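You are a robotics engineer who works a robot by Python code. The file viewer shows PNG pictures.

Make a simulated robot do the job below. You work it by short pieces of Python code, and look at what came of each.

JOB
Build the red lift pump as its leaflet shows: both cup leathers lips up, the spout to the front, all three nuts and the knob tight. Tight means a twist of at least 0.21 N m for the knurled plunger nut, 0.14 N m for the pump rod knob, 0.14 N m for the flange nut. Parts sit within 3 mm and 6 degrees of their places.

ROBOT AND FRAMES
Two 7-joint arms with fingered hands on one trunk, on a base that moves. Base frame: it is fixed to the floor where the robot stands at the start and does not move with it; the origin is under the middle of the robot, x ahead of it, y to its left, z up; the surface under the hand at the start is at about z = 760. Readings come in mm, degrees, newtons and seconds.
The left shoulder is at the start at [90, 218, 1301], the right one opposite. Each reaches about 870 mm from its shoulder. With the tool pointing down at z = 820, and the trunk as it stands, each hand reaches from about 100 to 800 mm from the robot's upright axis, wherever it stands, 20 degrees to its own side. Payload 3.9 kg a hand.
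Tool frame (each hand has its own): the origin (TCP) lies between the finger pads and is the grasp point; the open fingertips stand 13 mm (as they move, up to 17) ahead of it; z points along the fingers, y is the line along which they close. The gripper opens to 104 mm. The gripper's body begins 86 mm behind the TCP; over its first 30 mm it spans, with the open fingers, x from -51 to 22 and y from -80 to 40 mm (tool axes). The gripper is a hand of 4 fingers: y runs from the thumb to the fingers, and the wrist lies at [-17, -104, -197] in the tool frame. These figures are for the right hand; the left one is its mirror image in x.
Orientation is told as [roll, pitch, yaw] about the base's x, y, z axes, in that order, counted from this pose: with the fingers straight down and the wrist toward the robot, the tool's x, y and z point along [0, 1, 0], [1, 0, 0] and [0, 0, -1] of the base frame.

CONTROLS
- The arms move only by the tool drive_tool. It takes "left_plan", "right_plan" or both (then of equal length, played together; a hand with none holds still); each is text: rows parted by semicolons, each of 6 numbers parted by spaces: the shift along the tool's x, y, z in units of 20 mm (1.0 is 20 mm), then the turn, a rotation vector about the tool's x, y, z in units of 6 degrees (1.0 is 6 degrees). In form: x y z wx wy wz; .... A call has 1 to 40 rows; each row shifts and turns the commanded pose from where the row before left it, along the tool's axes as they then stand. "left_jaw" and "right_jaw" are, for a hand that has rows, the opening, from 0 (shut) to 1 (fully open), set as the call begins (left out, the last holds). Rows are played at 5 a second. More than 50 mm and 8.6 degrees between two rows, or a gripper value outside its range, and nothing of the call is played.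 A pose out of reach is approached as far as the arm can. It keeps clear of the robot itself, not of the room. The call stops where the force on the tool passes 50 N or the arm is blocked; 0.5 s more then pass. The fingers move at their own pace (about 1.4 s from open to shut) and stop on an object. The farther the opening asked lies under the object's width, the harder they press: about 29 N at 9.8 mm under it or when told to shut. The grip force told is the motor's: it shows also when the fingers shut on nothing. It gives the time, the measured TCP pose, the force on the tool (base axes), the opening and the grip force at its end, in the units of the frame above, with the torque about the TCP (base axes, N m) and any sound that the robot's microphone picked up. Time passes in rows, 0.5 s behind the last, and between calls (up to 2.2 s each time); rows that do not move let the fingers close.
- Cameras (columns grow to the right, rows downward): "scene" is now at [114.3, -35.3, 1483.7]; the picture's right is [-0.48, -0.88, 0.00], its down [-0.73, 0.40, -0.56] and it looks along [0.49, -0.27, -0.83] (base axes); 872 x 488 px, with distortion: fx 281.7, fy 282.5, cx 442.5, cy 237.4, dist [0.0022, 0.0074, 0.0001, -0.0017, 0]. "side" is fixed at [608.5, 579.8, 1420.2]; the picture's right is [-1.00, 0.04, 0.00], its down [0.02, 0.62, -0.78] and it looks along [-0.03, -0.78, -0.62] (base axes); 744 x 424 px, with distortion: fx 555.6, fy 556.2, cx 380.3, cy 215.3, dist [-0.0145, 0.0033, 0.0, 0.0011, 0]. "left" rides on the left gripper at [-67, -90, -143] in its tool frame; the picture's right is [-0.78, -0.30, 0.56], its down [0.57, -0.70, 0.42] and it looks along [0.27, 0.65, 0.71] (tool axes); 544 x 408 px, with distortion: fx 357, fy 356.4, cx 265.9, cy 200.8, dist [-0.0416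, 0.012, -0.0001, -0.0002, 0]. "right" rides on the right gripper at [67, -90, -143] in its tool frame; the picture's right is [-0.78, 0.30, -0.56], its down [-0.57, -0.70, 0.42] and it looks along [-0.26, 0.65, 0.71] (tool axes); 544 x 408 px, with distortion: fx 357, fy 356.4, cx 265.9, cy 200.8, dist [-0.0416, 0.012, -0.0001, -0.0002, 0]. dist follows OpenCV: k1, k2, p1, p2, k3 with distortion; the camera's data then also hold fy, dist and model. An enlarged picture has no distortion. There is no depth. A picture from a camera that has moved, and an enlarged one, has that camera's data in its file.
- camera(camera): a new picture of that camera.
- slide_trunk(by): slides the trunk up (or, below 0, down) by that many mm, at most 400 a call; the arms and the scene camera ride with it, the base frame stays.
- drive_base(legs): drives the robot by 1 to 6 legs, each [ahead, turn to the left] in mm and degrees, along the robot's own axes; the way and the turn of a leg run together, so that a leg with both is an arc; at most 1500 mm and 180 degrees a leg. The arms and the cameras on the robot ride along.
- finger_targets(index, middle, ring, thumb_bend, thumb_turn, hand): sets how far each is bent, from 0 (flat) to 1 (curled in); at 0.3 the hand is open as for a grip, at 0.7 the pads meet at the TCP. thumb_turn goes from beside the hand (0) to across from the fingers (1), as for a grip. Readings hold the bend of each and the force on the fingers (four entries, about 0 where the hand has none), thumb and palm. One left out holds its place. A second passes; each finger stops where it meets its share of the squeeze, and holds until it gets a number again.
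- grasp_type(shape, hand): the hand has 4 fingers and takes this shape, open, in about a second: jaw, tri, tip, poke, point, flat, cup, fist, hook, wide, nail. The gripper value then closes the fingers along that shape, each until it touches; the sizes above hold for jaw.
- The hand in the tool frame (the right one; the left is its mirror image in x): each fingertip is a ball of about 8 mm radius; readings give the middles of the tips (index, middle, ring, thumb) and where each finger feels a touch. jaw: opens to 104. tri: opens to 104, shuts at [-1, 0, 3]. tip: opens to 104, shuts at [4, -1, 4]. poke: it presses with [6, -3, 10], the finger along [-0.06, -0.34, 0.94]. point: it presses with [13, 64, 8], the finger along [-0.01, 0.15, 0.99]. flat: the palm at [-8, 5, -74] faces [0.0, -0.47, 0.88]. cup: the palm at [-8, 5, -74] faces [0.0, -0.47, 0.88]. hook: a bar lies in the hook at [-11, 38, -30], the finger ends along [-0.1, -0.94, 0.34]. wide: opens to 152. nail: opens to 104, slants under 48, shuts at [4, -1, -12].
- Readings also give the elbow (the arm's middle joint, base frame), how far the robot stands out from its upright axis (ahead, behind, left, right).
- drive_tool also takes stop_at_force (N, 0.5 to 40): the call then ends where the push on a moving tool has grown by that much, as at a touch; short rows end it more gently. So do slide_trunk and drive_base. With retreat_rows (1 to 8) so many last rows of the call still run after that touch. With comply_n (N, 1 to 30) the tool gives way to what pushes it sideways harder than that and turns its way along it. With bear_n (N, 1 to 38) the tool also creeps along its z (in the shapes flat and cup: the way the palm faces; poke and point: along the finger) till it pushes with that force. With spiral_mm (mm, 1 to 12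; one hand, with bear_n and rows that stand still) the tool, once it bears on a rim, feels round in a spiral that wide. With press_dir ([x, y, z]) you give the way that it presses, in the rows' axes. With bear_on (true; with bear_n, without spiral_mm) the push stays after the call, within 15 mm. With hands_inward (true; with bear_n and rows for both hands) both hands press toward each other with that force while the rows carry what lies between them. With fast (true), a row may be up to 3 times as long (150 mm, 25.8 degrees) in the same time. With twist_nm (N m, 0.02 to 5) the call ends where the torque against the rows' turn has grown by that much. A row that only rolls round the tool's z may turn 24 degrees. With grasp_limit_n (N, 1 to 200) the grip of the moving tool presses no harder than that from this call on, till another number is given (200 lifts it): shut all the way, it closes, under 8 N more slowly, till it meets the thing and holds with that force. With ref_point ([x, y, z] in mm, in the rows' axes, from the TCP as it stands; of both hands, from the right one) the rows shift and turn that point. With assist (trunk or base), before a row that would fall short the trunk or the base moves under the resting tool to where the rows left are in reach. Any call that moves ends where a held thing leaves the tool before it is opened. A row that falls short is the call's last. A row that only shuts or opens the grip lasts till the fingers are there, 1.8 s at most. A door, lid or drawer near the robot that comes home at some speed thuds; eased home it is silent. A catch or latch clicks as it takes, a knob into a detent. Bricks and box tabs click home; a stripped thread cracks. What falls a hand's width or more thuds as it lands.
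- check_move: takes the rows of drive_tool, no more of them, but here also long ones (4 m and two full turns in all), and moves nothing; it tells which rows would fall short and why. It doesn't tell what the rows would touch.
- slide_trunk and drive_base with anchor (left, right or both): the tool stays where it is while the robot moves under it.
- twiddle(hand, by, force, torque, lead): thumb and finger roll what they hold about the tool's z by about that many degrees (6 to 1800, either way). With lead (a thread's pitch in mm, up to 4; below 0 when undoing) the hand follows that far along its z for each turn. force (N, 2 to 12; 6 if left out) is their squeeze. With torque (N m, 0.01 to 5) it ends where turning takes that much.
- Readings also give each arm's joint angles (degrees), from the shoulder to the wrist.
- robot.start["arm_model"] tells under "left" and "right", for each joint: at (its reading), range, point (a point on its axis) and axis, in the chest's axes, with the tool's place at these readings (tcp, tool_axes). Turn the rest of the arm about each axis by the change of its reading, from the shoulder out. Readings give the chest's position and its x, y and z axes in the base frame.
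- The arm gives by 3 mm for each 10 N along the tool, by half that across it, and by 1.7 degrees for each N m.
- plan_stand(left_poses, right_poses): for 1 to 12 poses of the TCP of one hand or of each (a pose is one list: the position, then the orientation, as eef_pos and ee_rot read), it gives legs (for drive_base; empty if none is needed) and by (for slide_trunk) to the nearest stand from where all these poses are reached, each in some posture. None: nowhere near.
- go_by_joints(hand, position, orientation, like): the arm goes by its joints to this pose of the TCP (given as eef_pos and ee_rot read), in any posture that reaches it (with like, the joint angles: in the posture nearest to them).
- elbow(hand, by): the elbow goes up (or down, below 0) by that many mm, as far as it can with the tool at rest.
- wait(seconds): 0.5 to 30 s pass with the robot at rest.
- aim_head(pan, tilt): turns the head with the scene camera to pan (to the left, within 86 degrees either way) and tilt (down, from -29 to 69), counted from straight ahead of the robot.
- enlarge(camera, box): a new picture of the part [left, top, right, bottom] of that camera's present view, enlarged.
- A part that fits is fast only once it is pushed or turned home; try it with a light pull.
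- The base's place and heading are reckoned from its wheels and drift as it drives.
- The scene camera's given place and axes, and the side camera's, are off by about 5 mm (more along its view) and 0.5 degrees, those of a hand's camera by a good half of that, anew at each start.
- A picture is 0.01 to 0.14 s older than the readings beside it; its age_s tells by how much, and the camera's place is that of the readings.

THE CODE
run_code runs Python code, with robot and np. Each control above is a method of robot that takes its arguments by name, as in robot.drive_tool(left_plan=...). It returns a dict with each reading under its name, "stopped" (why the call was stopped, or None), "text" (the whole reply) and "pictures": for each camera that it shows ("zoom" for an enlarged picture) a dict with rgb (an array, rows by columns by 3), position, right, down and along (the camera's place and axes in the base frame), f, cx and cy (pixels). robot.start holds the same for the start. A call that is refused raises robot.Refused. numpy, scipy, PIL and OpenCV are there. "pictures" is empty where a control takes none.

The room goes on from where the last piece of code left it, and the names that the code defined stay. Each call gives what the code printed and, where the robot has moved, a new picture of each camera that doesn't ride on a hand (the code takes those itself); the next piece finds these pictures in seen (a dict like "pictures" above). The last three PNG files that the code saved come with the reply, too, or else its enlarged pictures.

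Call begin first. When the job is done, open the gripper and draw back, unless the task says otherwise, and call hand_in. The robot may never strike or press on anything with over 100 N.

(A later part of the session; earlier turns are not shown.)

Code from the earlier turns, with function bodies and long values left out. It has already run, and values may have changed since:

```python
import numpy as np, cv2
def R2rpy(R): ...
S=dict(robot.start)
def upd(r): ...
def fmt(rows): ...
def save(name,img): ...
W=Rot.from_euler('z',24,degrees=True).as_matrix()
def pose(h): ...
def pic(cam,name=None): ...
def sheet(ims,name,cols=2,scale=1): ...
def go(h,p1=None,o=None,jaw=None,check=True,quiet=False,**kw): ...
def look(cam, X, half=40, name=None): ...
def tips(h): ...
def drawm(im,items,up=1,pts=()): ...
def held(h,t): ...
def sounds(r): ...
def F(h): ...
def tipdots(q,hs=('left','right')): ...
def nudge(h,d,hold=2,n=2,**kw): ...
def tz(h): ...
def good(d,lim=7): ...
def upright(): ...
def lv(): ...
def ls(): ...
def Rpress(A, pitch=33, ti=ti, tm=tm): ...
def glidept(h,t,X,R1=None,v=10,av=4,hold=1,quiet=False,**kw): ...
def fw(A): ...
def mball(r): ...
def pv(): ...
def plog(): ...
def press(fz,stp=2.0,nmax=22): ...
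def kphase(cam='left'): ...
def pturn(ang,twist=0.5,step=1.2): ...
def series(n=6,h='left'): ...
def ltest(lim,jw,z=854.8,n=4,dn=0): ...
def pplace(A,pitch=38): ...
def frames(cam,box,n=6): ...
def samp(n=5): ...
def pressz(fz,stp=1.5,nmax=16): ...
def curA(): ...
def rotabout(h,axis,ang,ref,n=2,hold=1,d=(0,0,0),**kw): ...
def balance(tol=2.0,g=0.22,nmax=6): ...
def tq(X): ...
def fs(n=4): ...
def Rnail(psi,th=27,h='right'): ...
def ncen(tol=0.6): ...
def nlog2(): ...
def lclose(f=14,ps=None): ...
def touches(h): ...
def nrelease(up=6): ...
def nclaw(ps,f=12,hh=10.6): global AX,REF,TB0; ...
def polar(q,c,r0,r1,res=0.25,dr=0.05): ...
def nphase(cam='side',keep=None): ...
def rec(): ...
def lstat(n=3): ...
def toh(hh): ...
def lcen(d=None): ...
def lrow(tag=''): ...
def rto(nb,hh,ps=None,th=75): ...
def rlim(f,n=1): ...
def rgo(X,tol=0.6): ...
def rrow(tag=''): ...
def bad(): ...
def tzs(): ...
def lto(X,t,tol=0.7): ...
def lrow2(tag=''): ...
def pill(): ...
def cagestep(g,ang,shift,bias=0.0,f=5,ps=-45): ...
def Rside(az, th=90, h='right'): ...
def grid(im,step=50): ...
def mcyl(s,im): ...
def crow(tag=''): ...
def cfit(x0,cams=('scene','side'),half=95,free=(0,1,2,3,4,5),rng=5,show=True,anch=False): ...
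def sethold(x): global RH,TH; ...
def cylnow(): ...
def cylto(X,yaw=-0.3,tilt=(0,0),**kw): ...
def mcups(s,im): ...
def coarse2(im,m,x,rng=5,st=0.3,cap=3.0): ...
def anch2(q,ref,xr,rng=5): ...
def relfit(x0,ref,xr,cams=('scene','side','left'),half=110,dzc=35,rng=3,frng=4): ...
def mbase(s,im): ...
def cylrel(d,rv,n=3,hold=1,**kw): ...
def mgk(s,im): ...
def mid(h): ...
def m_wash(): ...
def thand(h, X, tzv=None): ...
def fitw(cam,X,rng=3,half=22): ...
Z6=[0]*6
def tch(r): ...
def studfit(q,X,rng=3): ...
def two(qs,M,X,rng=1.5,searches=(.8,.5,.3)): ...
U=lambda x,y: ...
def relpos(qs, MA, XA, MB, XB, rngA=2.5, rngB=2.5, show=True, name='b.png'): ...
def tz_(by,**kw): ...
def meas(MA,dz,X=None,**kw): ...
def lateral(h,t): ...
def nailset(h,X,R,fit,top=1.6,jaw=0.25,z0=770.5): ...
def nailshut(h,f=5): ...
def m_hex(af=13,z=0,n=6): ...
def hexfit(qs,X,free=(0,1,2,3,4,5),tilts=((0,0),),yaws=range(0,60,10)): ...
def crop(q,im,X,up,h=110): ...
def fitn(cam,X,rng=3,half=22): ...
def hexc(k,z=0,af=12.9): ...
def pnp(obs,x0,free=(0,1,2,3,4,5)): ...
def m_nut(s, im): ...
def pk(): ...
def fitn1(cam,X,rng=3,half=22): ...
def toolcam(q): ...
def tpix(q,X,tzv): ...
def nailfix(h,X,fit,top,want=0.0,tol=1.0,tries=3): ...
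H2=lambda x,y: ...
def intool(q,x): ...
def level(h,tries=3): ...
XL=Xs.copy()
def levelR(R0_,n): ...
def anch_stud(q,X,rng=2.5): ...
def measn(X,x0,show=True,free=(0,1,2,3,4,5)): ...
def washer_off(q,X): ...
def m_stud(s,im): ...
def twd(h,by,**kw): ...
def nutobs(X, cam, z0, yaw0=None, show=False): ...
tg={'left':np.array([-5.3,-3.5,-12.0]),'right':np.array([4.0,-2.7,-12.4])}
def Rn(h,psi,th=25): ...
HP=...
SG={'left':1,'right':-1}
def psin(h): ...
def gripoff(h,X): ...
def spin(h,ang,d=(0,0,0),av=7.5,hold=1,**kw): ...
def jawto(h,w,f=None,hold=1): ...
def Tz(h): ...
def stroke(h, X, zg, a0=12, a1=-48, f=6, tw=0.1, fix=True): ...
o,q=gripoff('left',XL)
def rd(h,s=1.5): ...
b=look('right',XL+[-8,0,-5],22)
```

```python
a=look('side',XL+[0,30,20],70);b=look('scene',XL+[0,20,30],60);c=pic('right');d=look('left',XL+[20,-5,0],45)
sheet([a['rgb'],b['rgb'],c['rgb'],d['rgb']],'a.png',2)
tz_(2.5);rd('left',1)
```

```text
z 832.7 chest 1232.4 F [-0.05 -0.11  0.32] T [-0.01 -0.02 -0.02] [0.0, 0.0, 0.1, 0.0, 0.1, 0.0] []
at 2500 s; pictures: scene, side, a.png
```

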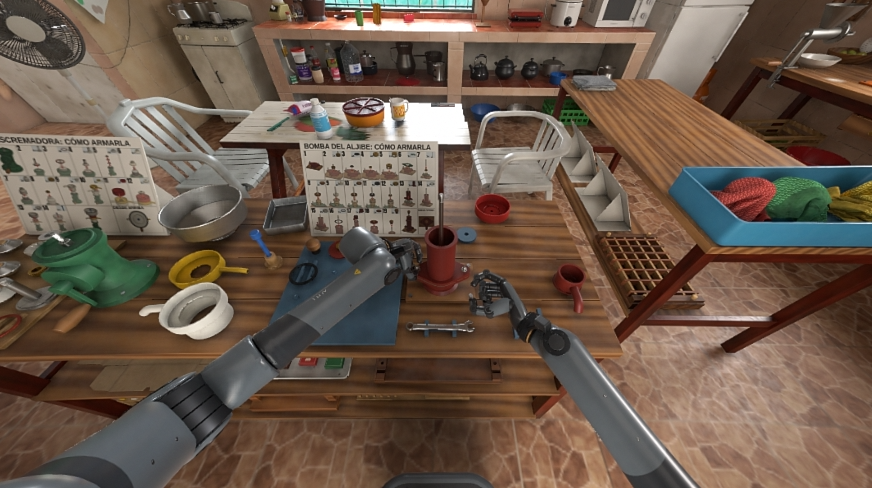

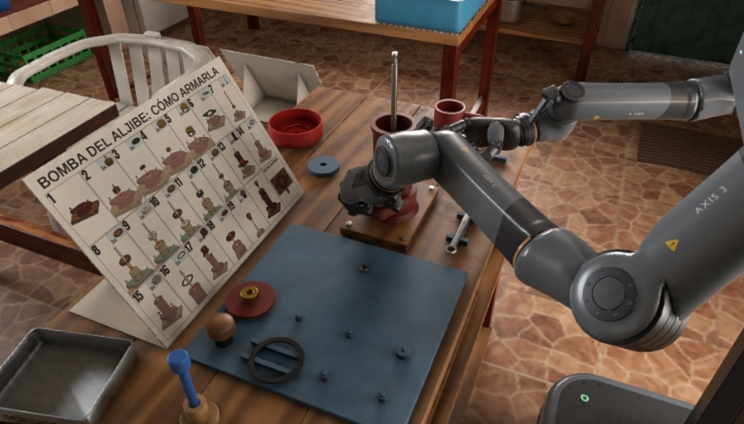

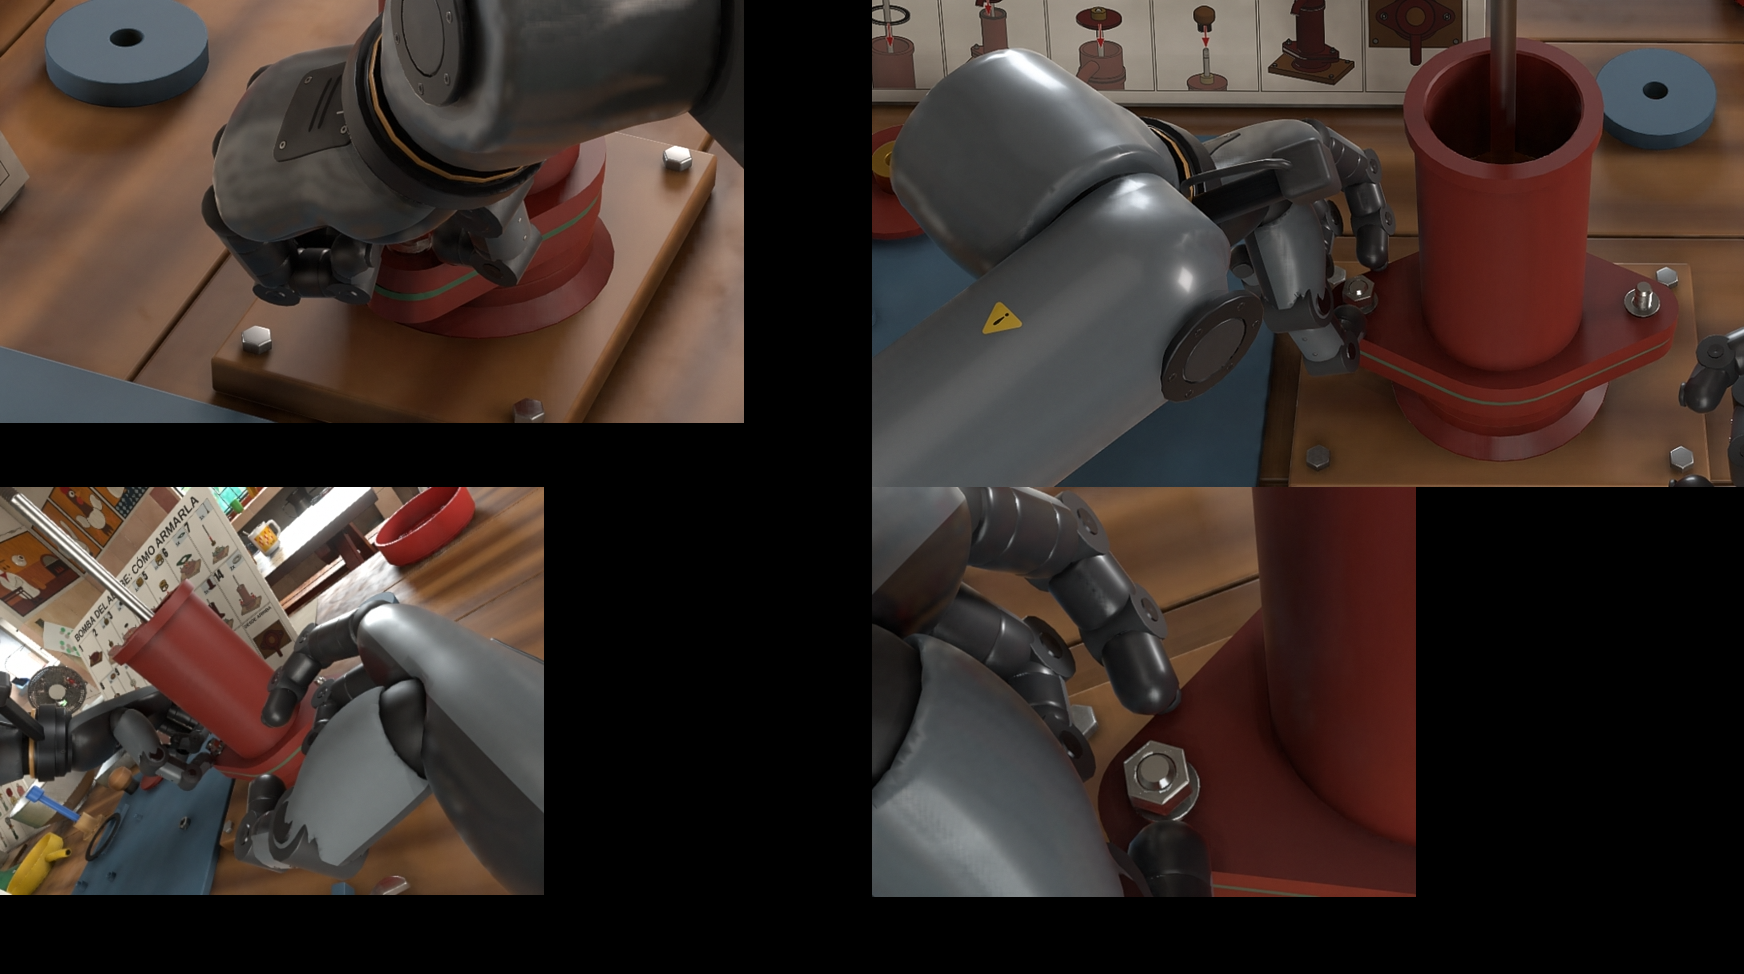

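```python
nudge('left',[0,6,16],n=3,hold=0,stop_at_force=4);nudge('left',[0,25,20],n=3,hold=0,stop_at_force=4)
upd(robot.grasp_type(shape='tip',hand='left'))
go('left',jaw=0.125,check=False,hold=5,quiet=True);T13=np.array(S['left_fingertips']);print(T13,S['left_gripper_width'])
go('left',jaw=0.25,check=False,hold=3,quiet=True);print(S['left_fingertips'],S['left_gripper_width'])
tg['left']=np.array([-5.2,-1.8,3.9])
EV=np.array([8.3,27.0,0.5])
def Rn(h,psi,th=25):
    sg=-1 if h=='left' else 1;e=EV*[sg,1,1];e=e/np.linalg.norm(e)
    u=np.array([sg*np.sin(np.radians(th)),0,-np.cos(np.radians(th))]);u-=e*(u@e);u/=np.linalg.norm(u)
    E=fw(psi);Uu=np.array([0,0,1.]);return np.c_[E,Uu,np.cross(E,Uu)]@np.c_[e,u,np.cross(e,u)].T
def psin(h):
    e=pose(h)[1]@(EV*[-SG[h],1,1]);return np.degrees(np.arctan2(e[1],e[0]))
TH_=25
glidept('left',tg['left'],XL+[0,0,12],Rn('left',-18,TH_),v=8,av=4,stop_at_force=3)
glidept('left',tg['left'],XL+[0,0,-1.5],v=4,stop_at_force=2)
o,q=gripoff('left',XL);print(o,q['fit']);nudge('left',[-o[0],-o[1],0],hold=1)
for k in range(8):
    tz_(-1);rd('left',1)
    if tch(S) or F('left')[2]>1.0: break
o,q=gripoff('left',XL);print(o,q['fit'])
b=look('right',XL+[-8,0,-5],22)
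sheet([tipdots(b,['left']),drawm(q,[(m_stud,XL)])],'a.png',2);print(tips('left').round(1))
```

```text
[[ -7.8  13.    3.8]
 [ 11.4  -2.5 -45.9]
 [ 30.5  -7.6 -54.4]
 [ -0.4 -15.5   2.8]] 13.9
[[-7.7, 19.8, 5.4], [11.4, -2.5, -45.9], [30.5, -7.6, -54.4], [0.1, -20.8, 3.6]] 22.8
  at [605.1  60.3 849.4] F [-0.4  0.1 -0.7] [26.4, 30.9, -39.3, 96.1, 32.7, -59.0, 53.4] 
  at [607.9  57.3 837.2] F [-0.2  0.2  1.2] [26.2, 30.1, -40.0, 94.3, 32.1, -57.3, 53.0] 
[-1.33 -0.05 -0.64] (array([ 2.6, -0.7,  0. ]), 81, 0.09)
 z 836.2 chest 1232.4 F [-0.04 -0.17  0.06] T [ 0.01 -0.02 -0.01] [0.0, 0.0, 0.0, 0.1, 0.0, 0.1] []
 z 836.5 chest 1232.4 F [-0.34 -0.08 -0.03] T [-0.04  0.01 -0.01] [0.1, 0.0, 0.1, 0.0, 0.1, 0.0] []
 z 834.6 chest 1232.4 F [-0.03 -0.11  0.23] T [0. 0. 0.] [0.0, 0.0, 0.1, 0.1, 0.0, 0.0] []
 z 833.9 chest 1229.9 F [0.01 0.47 0.22] T [ 0.04 -0.01  0.  ] [0.0, 0.1, 0.0, 0.1, 0.0, 0.0] []
 z 832.8 chest 1229.9 F [0.39 0.58 1.93] T [ 0.    0.02 -0.01] [0.1, 0.0, 0.0, 0.0, 0.1, 0.1] []
[ 0.78  0.85 -5.33] (array([ 2.6, -1.6,  0. ]), 81, 0.09)
[[628.9  55.5 831.5]
 [611.7  94.2 871.8]
 [607.3 115.3 872.5]
 [588.2  65.  832.9]]
at 2520 s; pictures: scene, side, a.png
```

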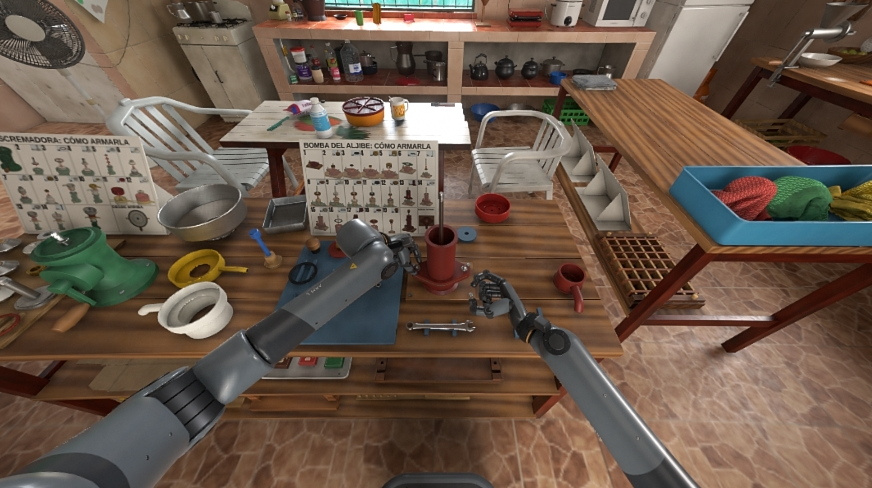

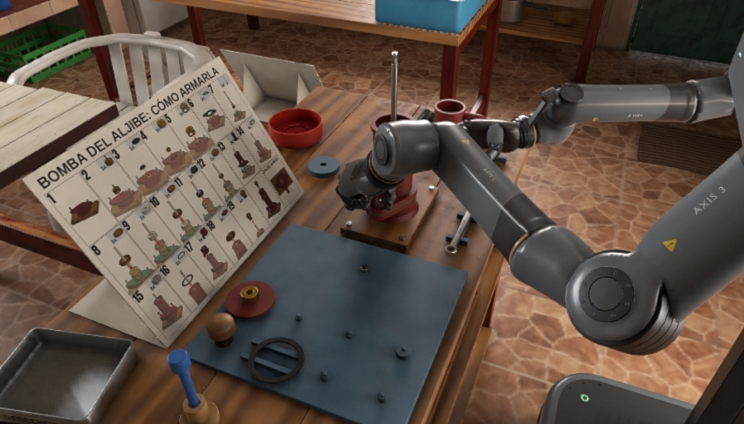

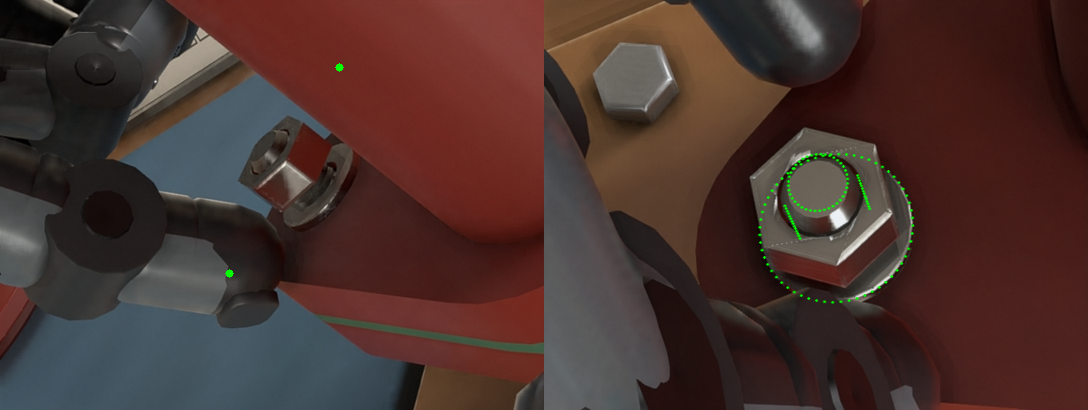

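```python
tz_(2)
x,im=nutobs(XL,'right',-1.5);ny=x[5]%60
r=spin('left',(ny if ny<20 else ny-60)-psin('left'),stop_at_force=4);print(r.get('stopped'))
o,q=gripoff('left',XL);print(o,q['fit']);nudge('left',[-o[0]*.8,-o[1]*.8,0],hold=1)
ims=[]
def snap(h,X):
    oh='right' if h=='left' else 'left';ims.extend([look(h,X+[0,0,-3],18)['rgb'],look(oh,X+[0,0,-3],18)['rgb']])
    print('psi',round(psin(h),1),'w',S[h+'_gripper_width'],'F',F(h).round(1),'z',held(h,tg[h])[2].round(1),tch(S),S[h+'_fingertips'][0],S[h+'_fingertips'][3],S[h+'_finger forces'])
jawto('left',0.0,6,2);snap('left',XL)
spin('left',-30,av=5,twist_nm=0.1);snap('left',XL)
spin('left',-48-psin('left'),av=5,twist_nm=0.1);snap('left',XL)
jawto('left',0.25,None,1)
x,im=nutobs(XL,'right',-1.7)
sheet(ims[0::2]+ims[1::2],'a.png',3)
```

```text
nut top -1.66 yaw 15.2 0.65 (array([-1.6, -2.3,  0. ]), 79, 0.12)
None
[-0.62  0.7  -2.4 ] (array([ 2.3, -0.4,  0. ]), 86, 0.09)
psi 15.0 w 1.8 F [-0.4 -0.1  1.5] z 836.8 ['left_touch: [[-6.1, 2.7, 3.2], -, -, [1.2, -7.9, 2.5]]'] [-7.1, 4.4, 3.8] [2.1, -10.7, 2.2] [5.9, 0.0, 0.1, 0.0, 5.6, 0.0]
psi -15.0 w 1.3 F [ 0.6 -0.5  3.8] z 837.1 ['left_touch: [[-5.8, 3.1, 4.5], -, -, [0.8, -8.4, 3.2]]'] [-7.0, 3.6, 3.0] [2.1, -10.7, 2.2] [7.6, 0.0, 0.0, 0.1, 5.4, 0.1]
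psi -48.1 w 1.2 F [ 0.1 -1.2  9.8] z 840.8 ['left_touch: [[-3.0, 1.3, 8.8], -, -, [-0.4, -9.0, 8.8]]'] [-7.1, 0.6, 1.1] [1.0, -7.5, 2.6] [12.5, 0.1, 0.0, 0.1, 5.5, 0.1]
  nut top -1.83 yaw 12.5 0.67 (array([-2.1, -2.9,  0. ]), 61, 0.15)
at 2530 s; pictures: scene, side, a.png
```

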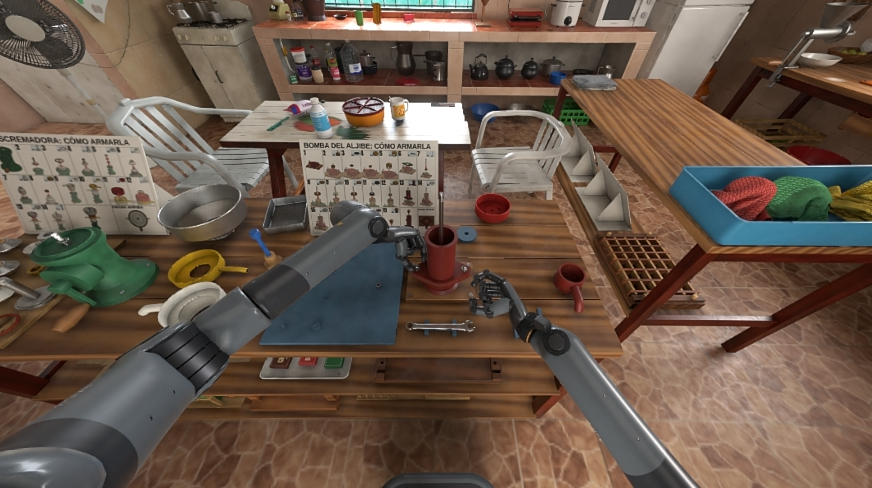

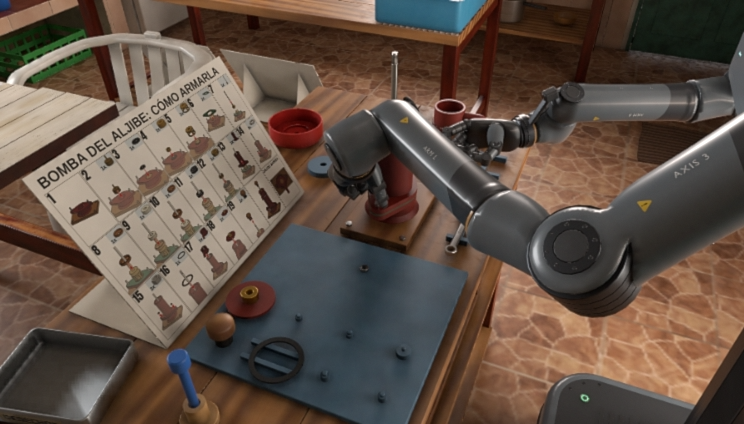

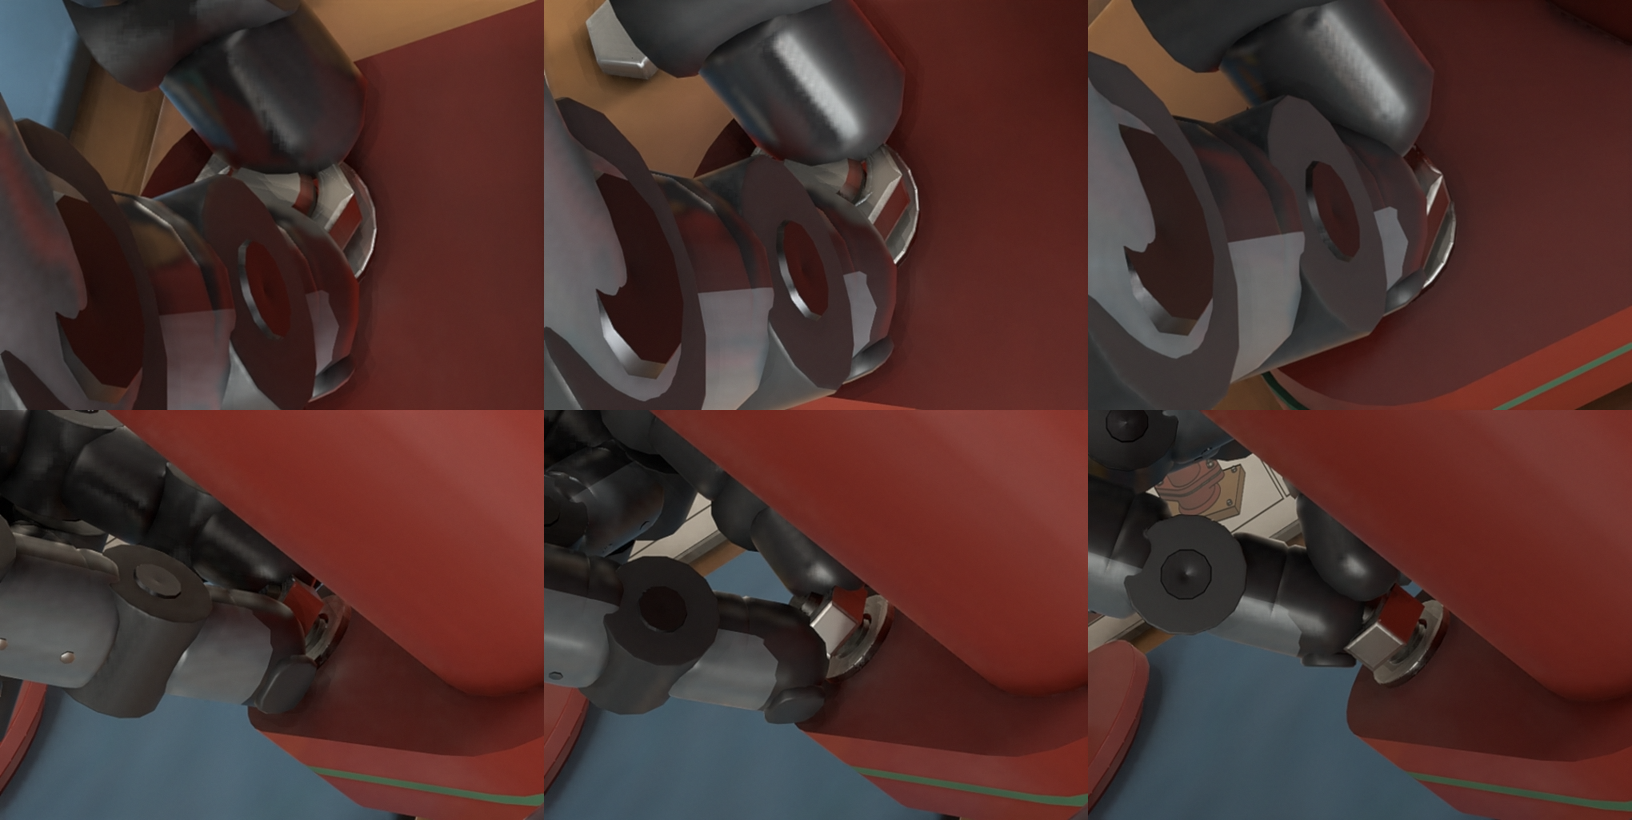

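```python
def dn(h): return [float(v) for v in pose(h)[1].T@np.array([0,0,-1.])]
def bear(h,f,n=6,jaw=None,lim=None):
    kw={} if jaw is None else {h+'_jaw':jaw}
    if lim is not None: kw['grasp_limit_n']=lim
    r=upd(robot.drive_tool(**{h+'_plan':fmt([Z6]*n)},bear_n=f,press_dir=dn(h),**kw));sounds(r);return r
ny=x[5]%60
r=spin('left',(ny if ny<20 else ny-60)-psin('left'),stop_at_force=4);print(r.get('stopped'))
o,q=gripoff('left',XL);print(o,q['fit']);nudge('left',[-o[0]*.8,-o[1]*.8,0],hold=1)
ims=[]
bear('left',5,8);snap('left',XL)
bear('left',5,2,0.0,4);snap('left',XL)
spin('left',-48-psin('left'),av=5,twist_nm=0.15,bear_n=5,press_dir=dn('left'));snap('left',XL);print(Tz('left'),S['stopped'])
jawto('left',0.25,None,1);nudge('left',[0,0,2.5],n=1,hold=1)
x,im=nutobs(XL,'right',-2.0)
sheet(ims[0::2]+ims[1::2],'a.png',3)
```

```text
None
[-0.54 -0.6  -2.66] (array([ 2.8, -1.1,  0. ]), 86, 0.08)
psi 12.7 w 27.2 F [-0.9  1.3  4.6] z 834.5 [] [-9.0, 19.5, 4.1] [-0.4, -21.9, 3.0] [0.0, 0.0, 0.0, 0.0, 0.0, 0.0]
psi 12.7 w 2.4 F [-1.5  0.5  5.3] z 833.9 [] [-7.7, 9.9, 5.4] [0.8, -12.3, 3.8] [0.0, 0.0, 0.0, 0.0, 0.1, 0.1]
psi -48.1 w 1.3 F [-0.2  1.7  5.9] z 838.4 ['left_touch: [[-4.3, 5.1, 9.5], -, -, [0.9, -5.6, 6.1]]'] [-7.5, 4.4, 2.7] [-0.3, -6.8, 2.8] [2.0, 0.0, 0.0, 0.0, 5.9, 0.0]
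0.009154558988050447 None
  nut top -1.99 yaw 17.2 0.84 (array([ 0.6, -1.1,  0. ]), 69, 0.07)
at 2543 s; pictures: scene, side, a.png
```

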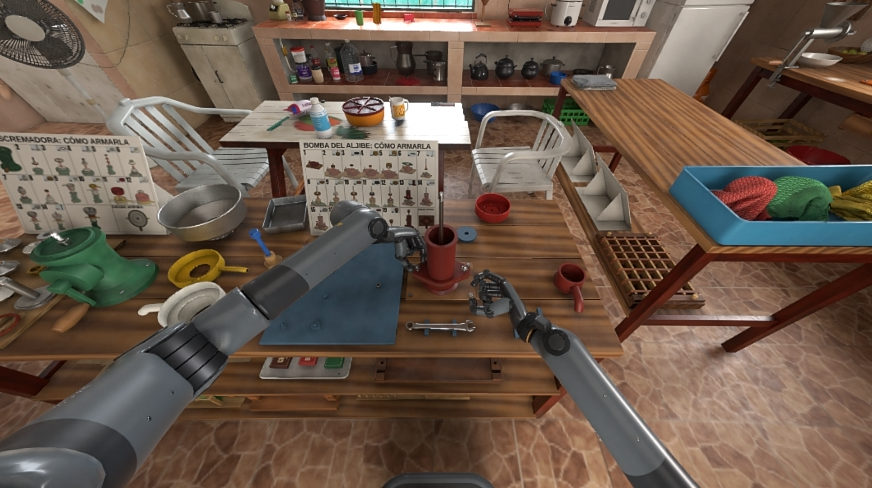

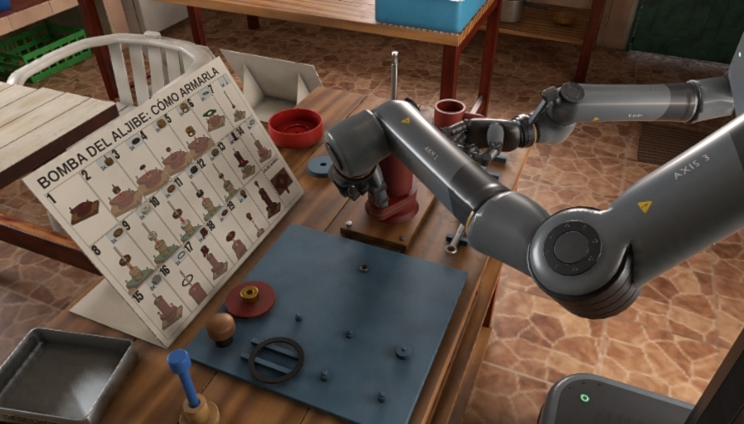

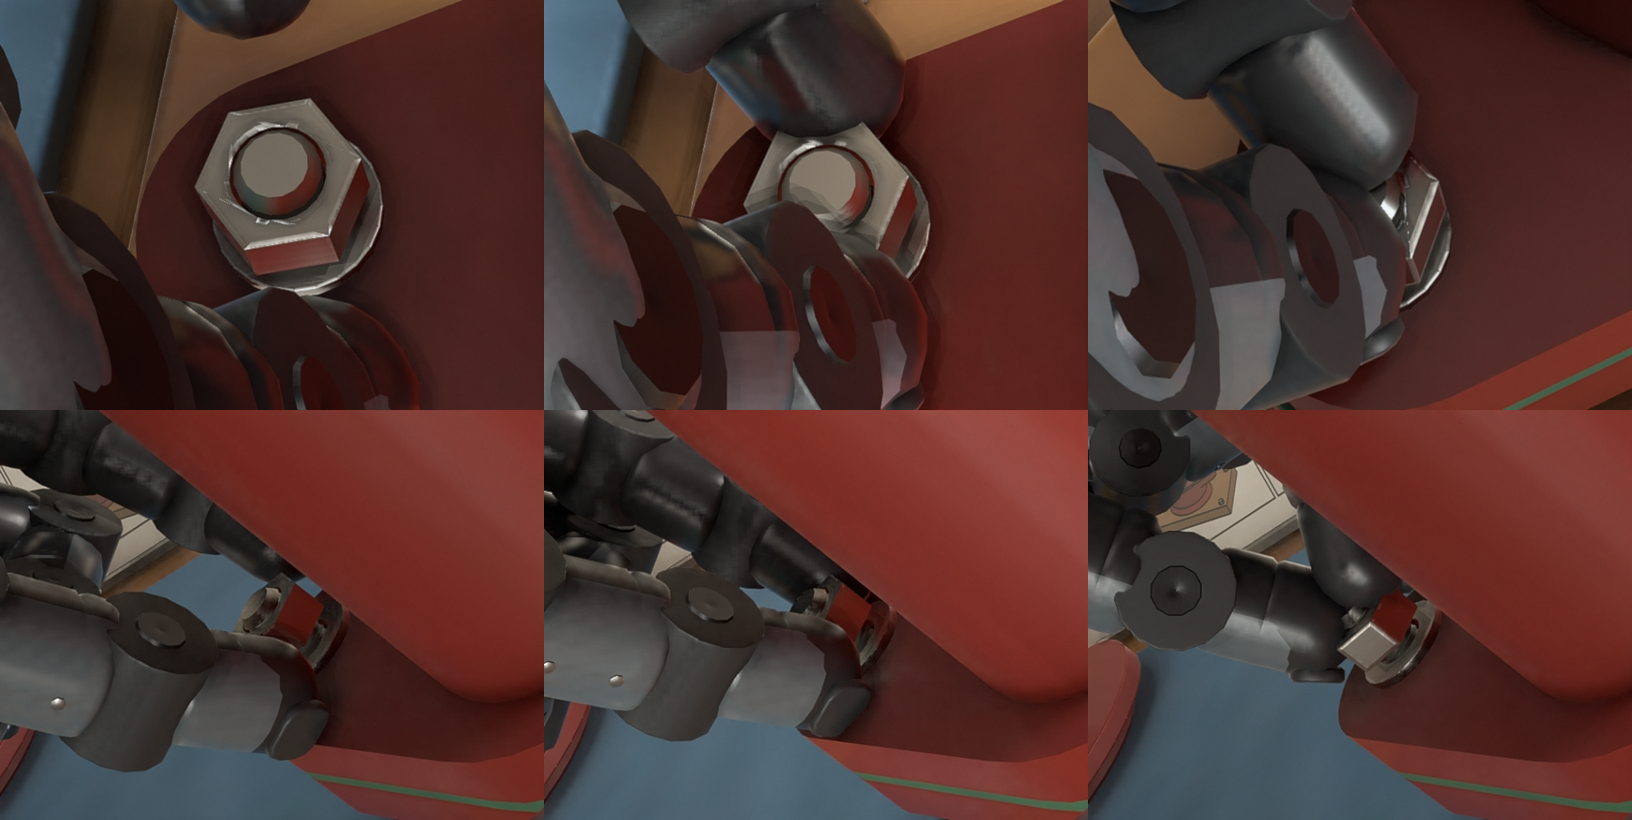

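```python
nudge('left',[0,6,14],n=3,hold=0,stop_at_force=4);spin('left',30);nudge('left',[0,25,20],n=3,hold=0,stop_at_force=4)
upd(robot.grasp_type(shape='nail',hand='left'))
go('left',jaw=0.24,check=False,hold=5,quiet=True);print(S['left_fingertips'],S['left_gripper_width'])
tg['left']=np.array([-6.5,-3.6,-3.8]);tg['right']=np.array([5.3,-3.3,-4.8])
EV=np.array([2.0,13.0,0.0]);TH_=9
for psi in (20,12,0,-20,-40,-48):
    R=Rn('left',psi,TH_);Pp=XL+[0,0,-6]+(HP-tg['left'])@R.T;rr=np.hypot(Pp[:,0]-605.7,Pp[:,1]+3.9)-np.where(Pp[:,2]>945,39.75,36);rr=np.where(Pp[:,2]>955.2,np.hypot(np.maximum(rr,0),Pp[:,2]-955.2),rr)
    print(psi,R2rpy(R).round(0),'clear',rr.min().round(1),rr.argmin(),np.sort(rr)[:3].round(0))
glidept('left',tg['left'],XL+[0,0,10],Rn('left',-15,TH_),v=8,av=4,stop_at_force=3)
save('a.png',look('right',XL,22)['rgb'])
```

```text
[[-8.9, 19.8, -11.8], [10.5, -3.9, -46.2], [30.2, -6.8, -54.3], [-1.3, -21.4, -13.2]] 25.7
20 [-9.  1. 29.] clear 11.9 15 [12. 13. 16.]
12 [-9.  1. 21.] clear 14.7 14 [15. 19. 19.]
0 [-9.  1.  9.] clear 23.3 14 [23. 23. 25.]
-20 [ -9.   1. -11.] clear 16.3 0 [16. 22. 25.]
-40 [ -9.   1. -31.] clear 8.0 0 [ 8. 10. 12.]
-48 [ -9.   1. -39.] clear 3.3 1 [3. 5. 5.]
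  at [606.   59.6 848.6] F [-0.4  0.2 -0.1] [30.3, 31.1, -47.1, 95.6, 21.7, -62.4, 52.7]
at 2553 s; pictures: scene, side, a.png
```

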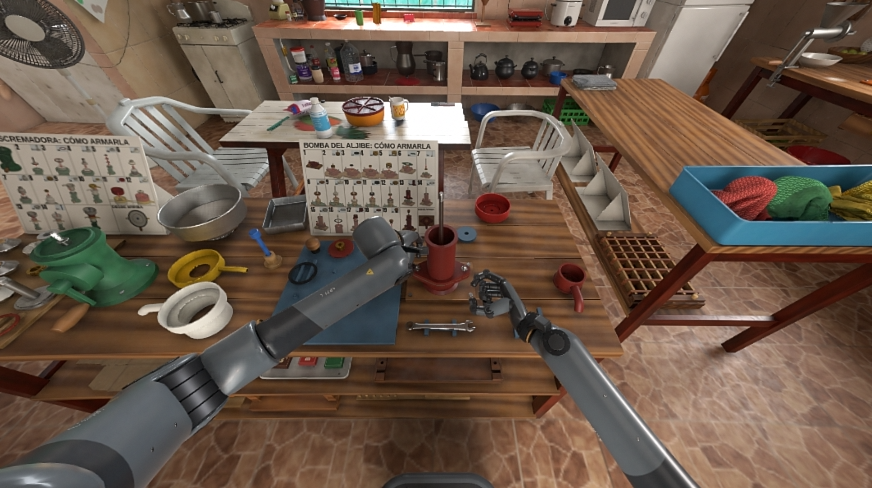

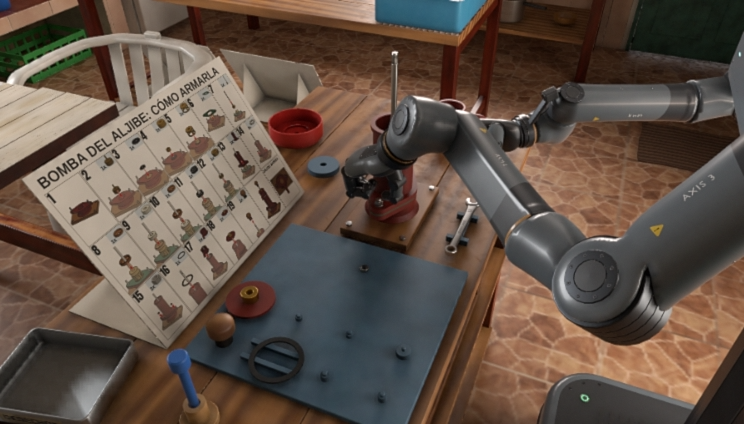

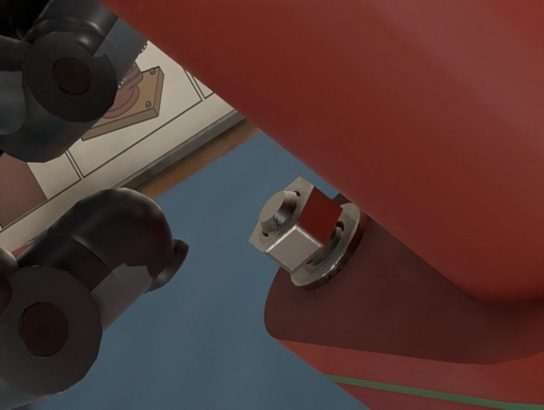

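```python
upd(robot.elbow(hand='left',by=-30))
r=glidept('left',tg['left'],XL+[0,0,6],Rn('left',18,TH_),v=6,av=4,stop_at_force=3)
glidept('left',tg['left'],XL+[0,0,-5.2],v=4,stop_at_force=2)
o,q=gripoff('left',XL);print(o,q['fit']);nudge('left',[-o[0]*.9,-o[1]*.9,0],hold=1)
ims=[]
jawto('left',0.0,6,4);snap('left',XL)
r=spin('left',-30,av=5,twist_nm=0.15);snap('left',XL)
r=spin('left',-40-psin('left'),av=5,twist_nm=0.15);snap('left',XL);print(Tz('left'),S['stopped'])
jawto('left',0.24,None,1)
x,im=nutobs(XL,'right',-2.2)
sheet(ims[0::2]+ims[1::2],'a.png',3)
```

```text
at [607.3  59.9 843.2] F [-0.1 -0.6 -0.2] [24.1, 13.0, -39.6, 89.4, -6.3, -80.0, 76.1] 
  at [605.7  60.4 831.7] F [ 0.7 -0.3  0.5] [23.5, 13.0, -40.1, 88.4, -6.8, -78.6, 76.7] 
[-1.88  1.58 -4.97] (array([1.4, 0.3, 0. ]), 72, 0.08)
psi 18.2 w 6.1 F [1.4 0.3 1. ] z 832.9 ['left_touch: [[-3.8, 2.8, -4.9], -, -, [-2.1, -9.0, -6.2]]'] [-7.5, 7.5, -11.8] [-1.2, -14.6, -14.0] [7.6, 0.0, 0.1, 0.0, 5.0, 0.0]
psi -11.9 w 6.1 F [0.7 0.4 1.3] z 833.2 ['left_touch: [[-4.1, 3.3, -6.3], -, -, [-1.4, -8.8, -6.2]]'] [-7.5, 7.5, -11.8] [-1.2, -14.6, -14.0] [4.4, 0.0, 0.0, 0.1, 3.5, 0.0]
psi -39.9 w 6.1 F [3.8 1.1 0.2] z 834.0 ['left_touch: [[-5.9, 3.0, -5.3], -, -, [-0.9, -10.1, -5.8]]'] [-7.5, 7.5, -11.8] [-1.2, -14.6, -14.0] [5.3, 0.0, 0.0, 0.0, 3.1, 0.0]
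0.014673905009612126 None
  nut top -2.17 yaw 23.5 0.81 (array([ 0.5, -1.1,  0. ]), 76, 0.05)
at 2567 s; pictures: scene, side, a.png
```

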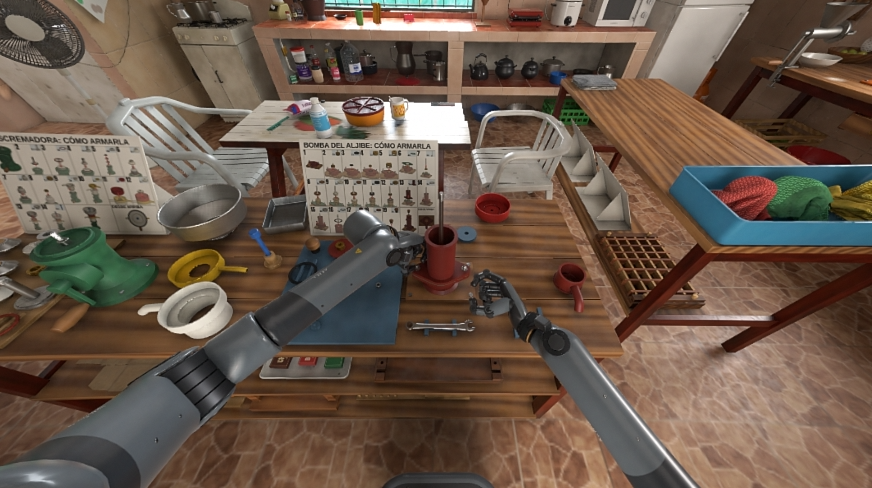

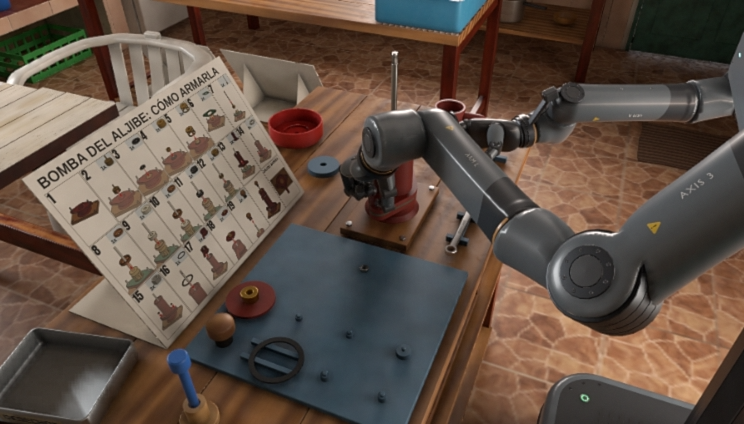

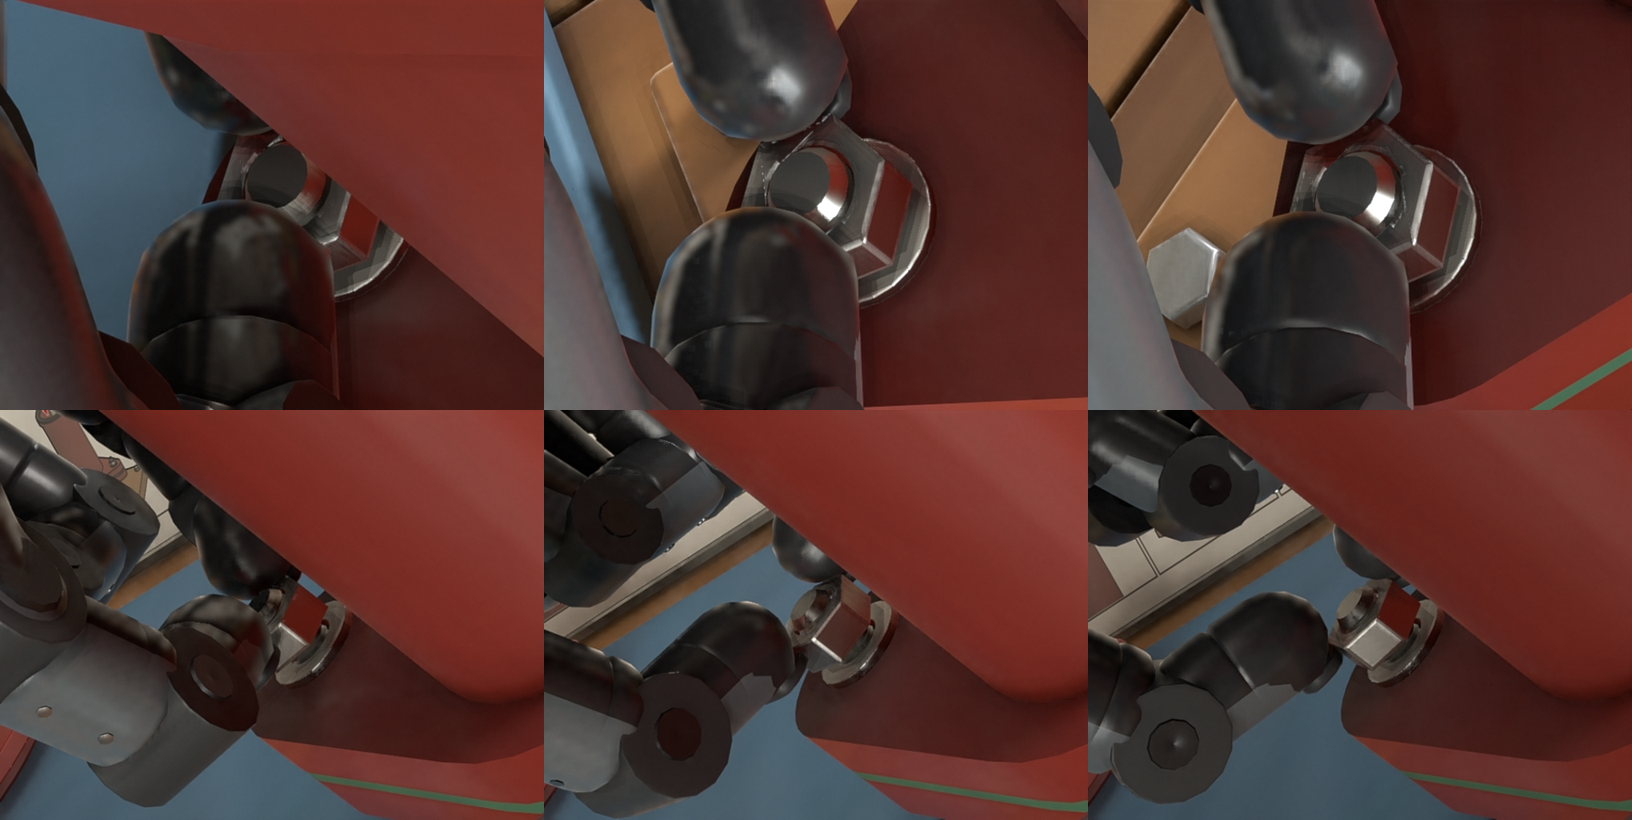

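```python
def stroke(h,X,zg,a0=20,a1=-42,f=6,tw=0.1,fix=True):
    jawto(h,0.24,None,1)
    r=spin(h,a0-psin(h),stop_at_force=4,av=8)
    if r.get('stopped'): print('  return stopped',r['stopped'][:80]);return 'blocked'
    o,q=gripoff(h,X)
    dz=zg-(held(h,tg[h])[2]*0.5+(X[2]+o[2])*0.5)
    if np.hypot(o[0],o[1])>3.5 or q['fit'][1]<45: print('  odd offset',o,q['fit']);o[:2]=0
    d=np.array([-o[0]*0.6,-o[1]*0.6,np.clip(dz*0.5,-1,1)])
    if np.linalg.norm(d)>0.5: nudge(h,d,n=1,hold=0)
    r=jawto(h,0.0,f,4);ff=S[h+'_finger forces'];w0=S[h+'_gripper_width']
    r=spin(h,a1-psin(h),av=6,twist_nm=tw)
    print('off',o.round(1),'w',w0,S[h+'_gripper_width'],'ff',ff[0],ff[4],'psi',round(psin(h),1),'F',F(h).round(1),'Tz',round(Tz(h),3),'z',held(h,tg[h])[2].round(1),(r.get('stopped') or '')[:70])
    return r.get('stopped')
def rundown(h,X,zt,n,**kw):
    oh='right' if h=='left' else 'left'
    for k in range(n):
        s=stroke(h,X,X[2]+zt-3.3,**kw)
        jawto(h,0.24,None,1)
        x,im=nutobs(X,oh,zt-0.15);zt=x[2]-X[2]
        if s: break
    return zt,x,im,s
zt,x,im,s=rundown('left',XL,-2.17,7)
sheet([im,look('left',XL,20)['rgb']],'a.png',2)
```

```text
odd offset [-0.47 -4.48 -4.21] (array([1.1, 3. , 0. ]), 41, 0.1)
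off [ 0.   0.  -4.2] w 6.0 6.3 ff 6.7 4.6 psi -42.0 F [-0.   1.3 -0.4] Tz 0.058 z 833.4 
  nut top -2.48 yaw 20.1 0.82 (array([ 0.6, -1.1,  0. ]), 74, 0.06)
  odd offset [ 0.67 -3.25 -6.42] (array([0.1, 2.9, 0. ]), 34, 0.11)
off [ 0.   0.  -6.4] w 5.7 5.3 ff 7.2 4.0 psi -42.2 F [0.6 0.3 0.1] Tz 0.06 z 833.5 
  nut top -2.7 yaw 19.0 0.84 (array([ 0.5, -1.1,  0. ]), 77, 0.07)
  odd offset [ 3.21 -3.89 -5.07] (array([-1.6,  3.5,  0. ]), 51, 0.1)
off [ 0.   0.  -5.1] w 4.9 4.6 ff 7.3 4.6 psi -42.2 F [0.2 0.8 1. ] Tz 0.034 z 833.2 
  nut top -2.87 yaw 19.1 0.77 (array([ 0.6, -1.1,  0. ]), 76, 0.07)
  odd offset [-0.81  0.46 -6.34] (array([1.2, 0.5, 0. ]), 35, 0.1)
off [ 0.   0.  -6.3] w 5.0 5.0 ff 6.2 4.7 psi -42.0 F [-1.   1.7  0.4] Tz 0.014 z 833.3 
  nut top -3.14 yaw 20.4 0.72 (array([ 0.6, -1.1,  0. ]), 75, 0.06)
  odd offset [ 2.61 -3.83 -5.92] (array([-2.6,  3.4,  0. ]), 50, 0.07)
off [ 0.   0.  -5.9] w 5.0 4.5 ff 7.4 4.8 psi -42.3 F [-0.   2.1  1.3] Tz 0.023 z 832.6 
  nut top -3.34 yaw 18.2 0.85 (array([ 0.7, -1.2,  0. ]), 75, 0.08)
  odd offset [ 4.59 -3.33 -5.59] (array([-3.7,  3. ,  0. ]), 53, 0.08)
off [ 0.   0.  -5.6] w 5.7 5.1 ff 6.6 4.1 psi -41.6 F [-0.1  1.8  0.9] Tz 0.021 z 832.5 
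  nut top -3.51 yaw 19.0 0.87 (array([ 0.6, -1.1,  0. ]), 75, 0.07)
  odd offset [ 3.   -5.36 -6.57] (array([-2.2,  3.2,  0. ]), 46, 0.1)
off [ 0.   0.  -6.6] w 6.5 6.7 ff 6.8 4.4 psi -41.7 F [-1.7  0.8  0.7] Tz 0.03 z 832.0 
  nut top -3.69 yaw 19.3 0.85 (array([ 0.6, -1.1,  0. ]), 76, 0.06)
at 2628 s; pictures: scene, side, a.png
```

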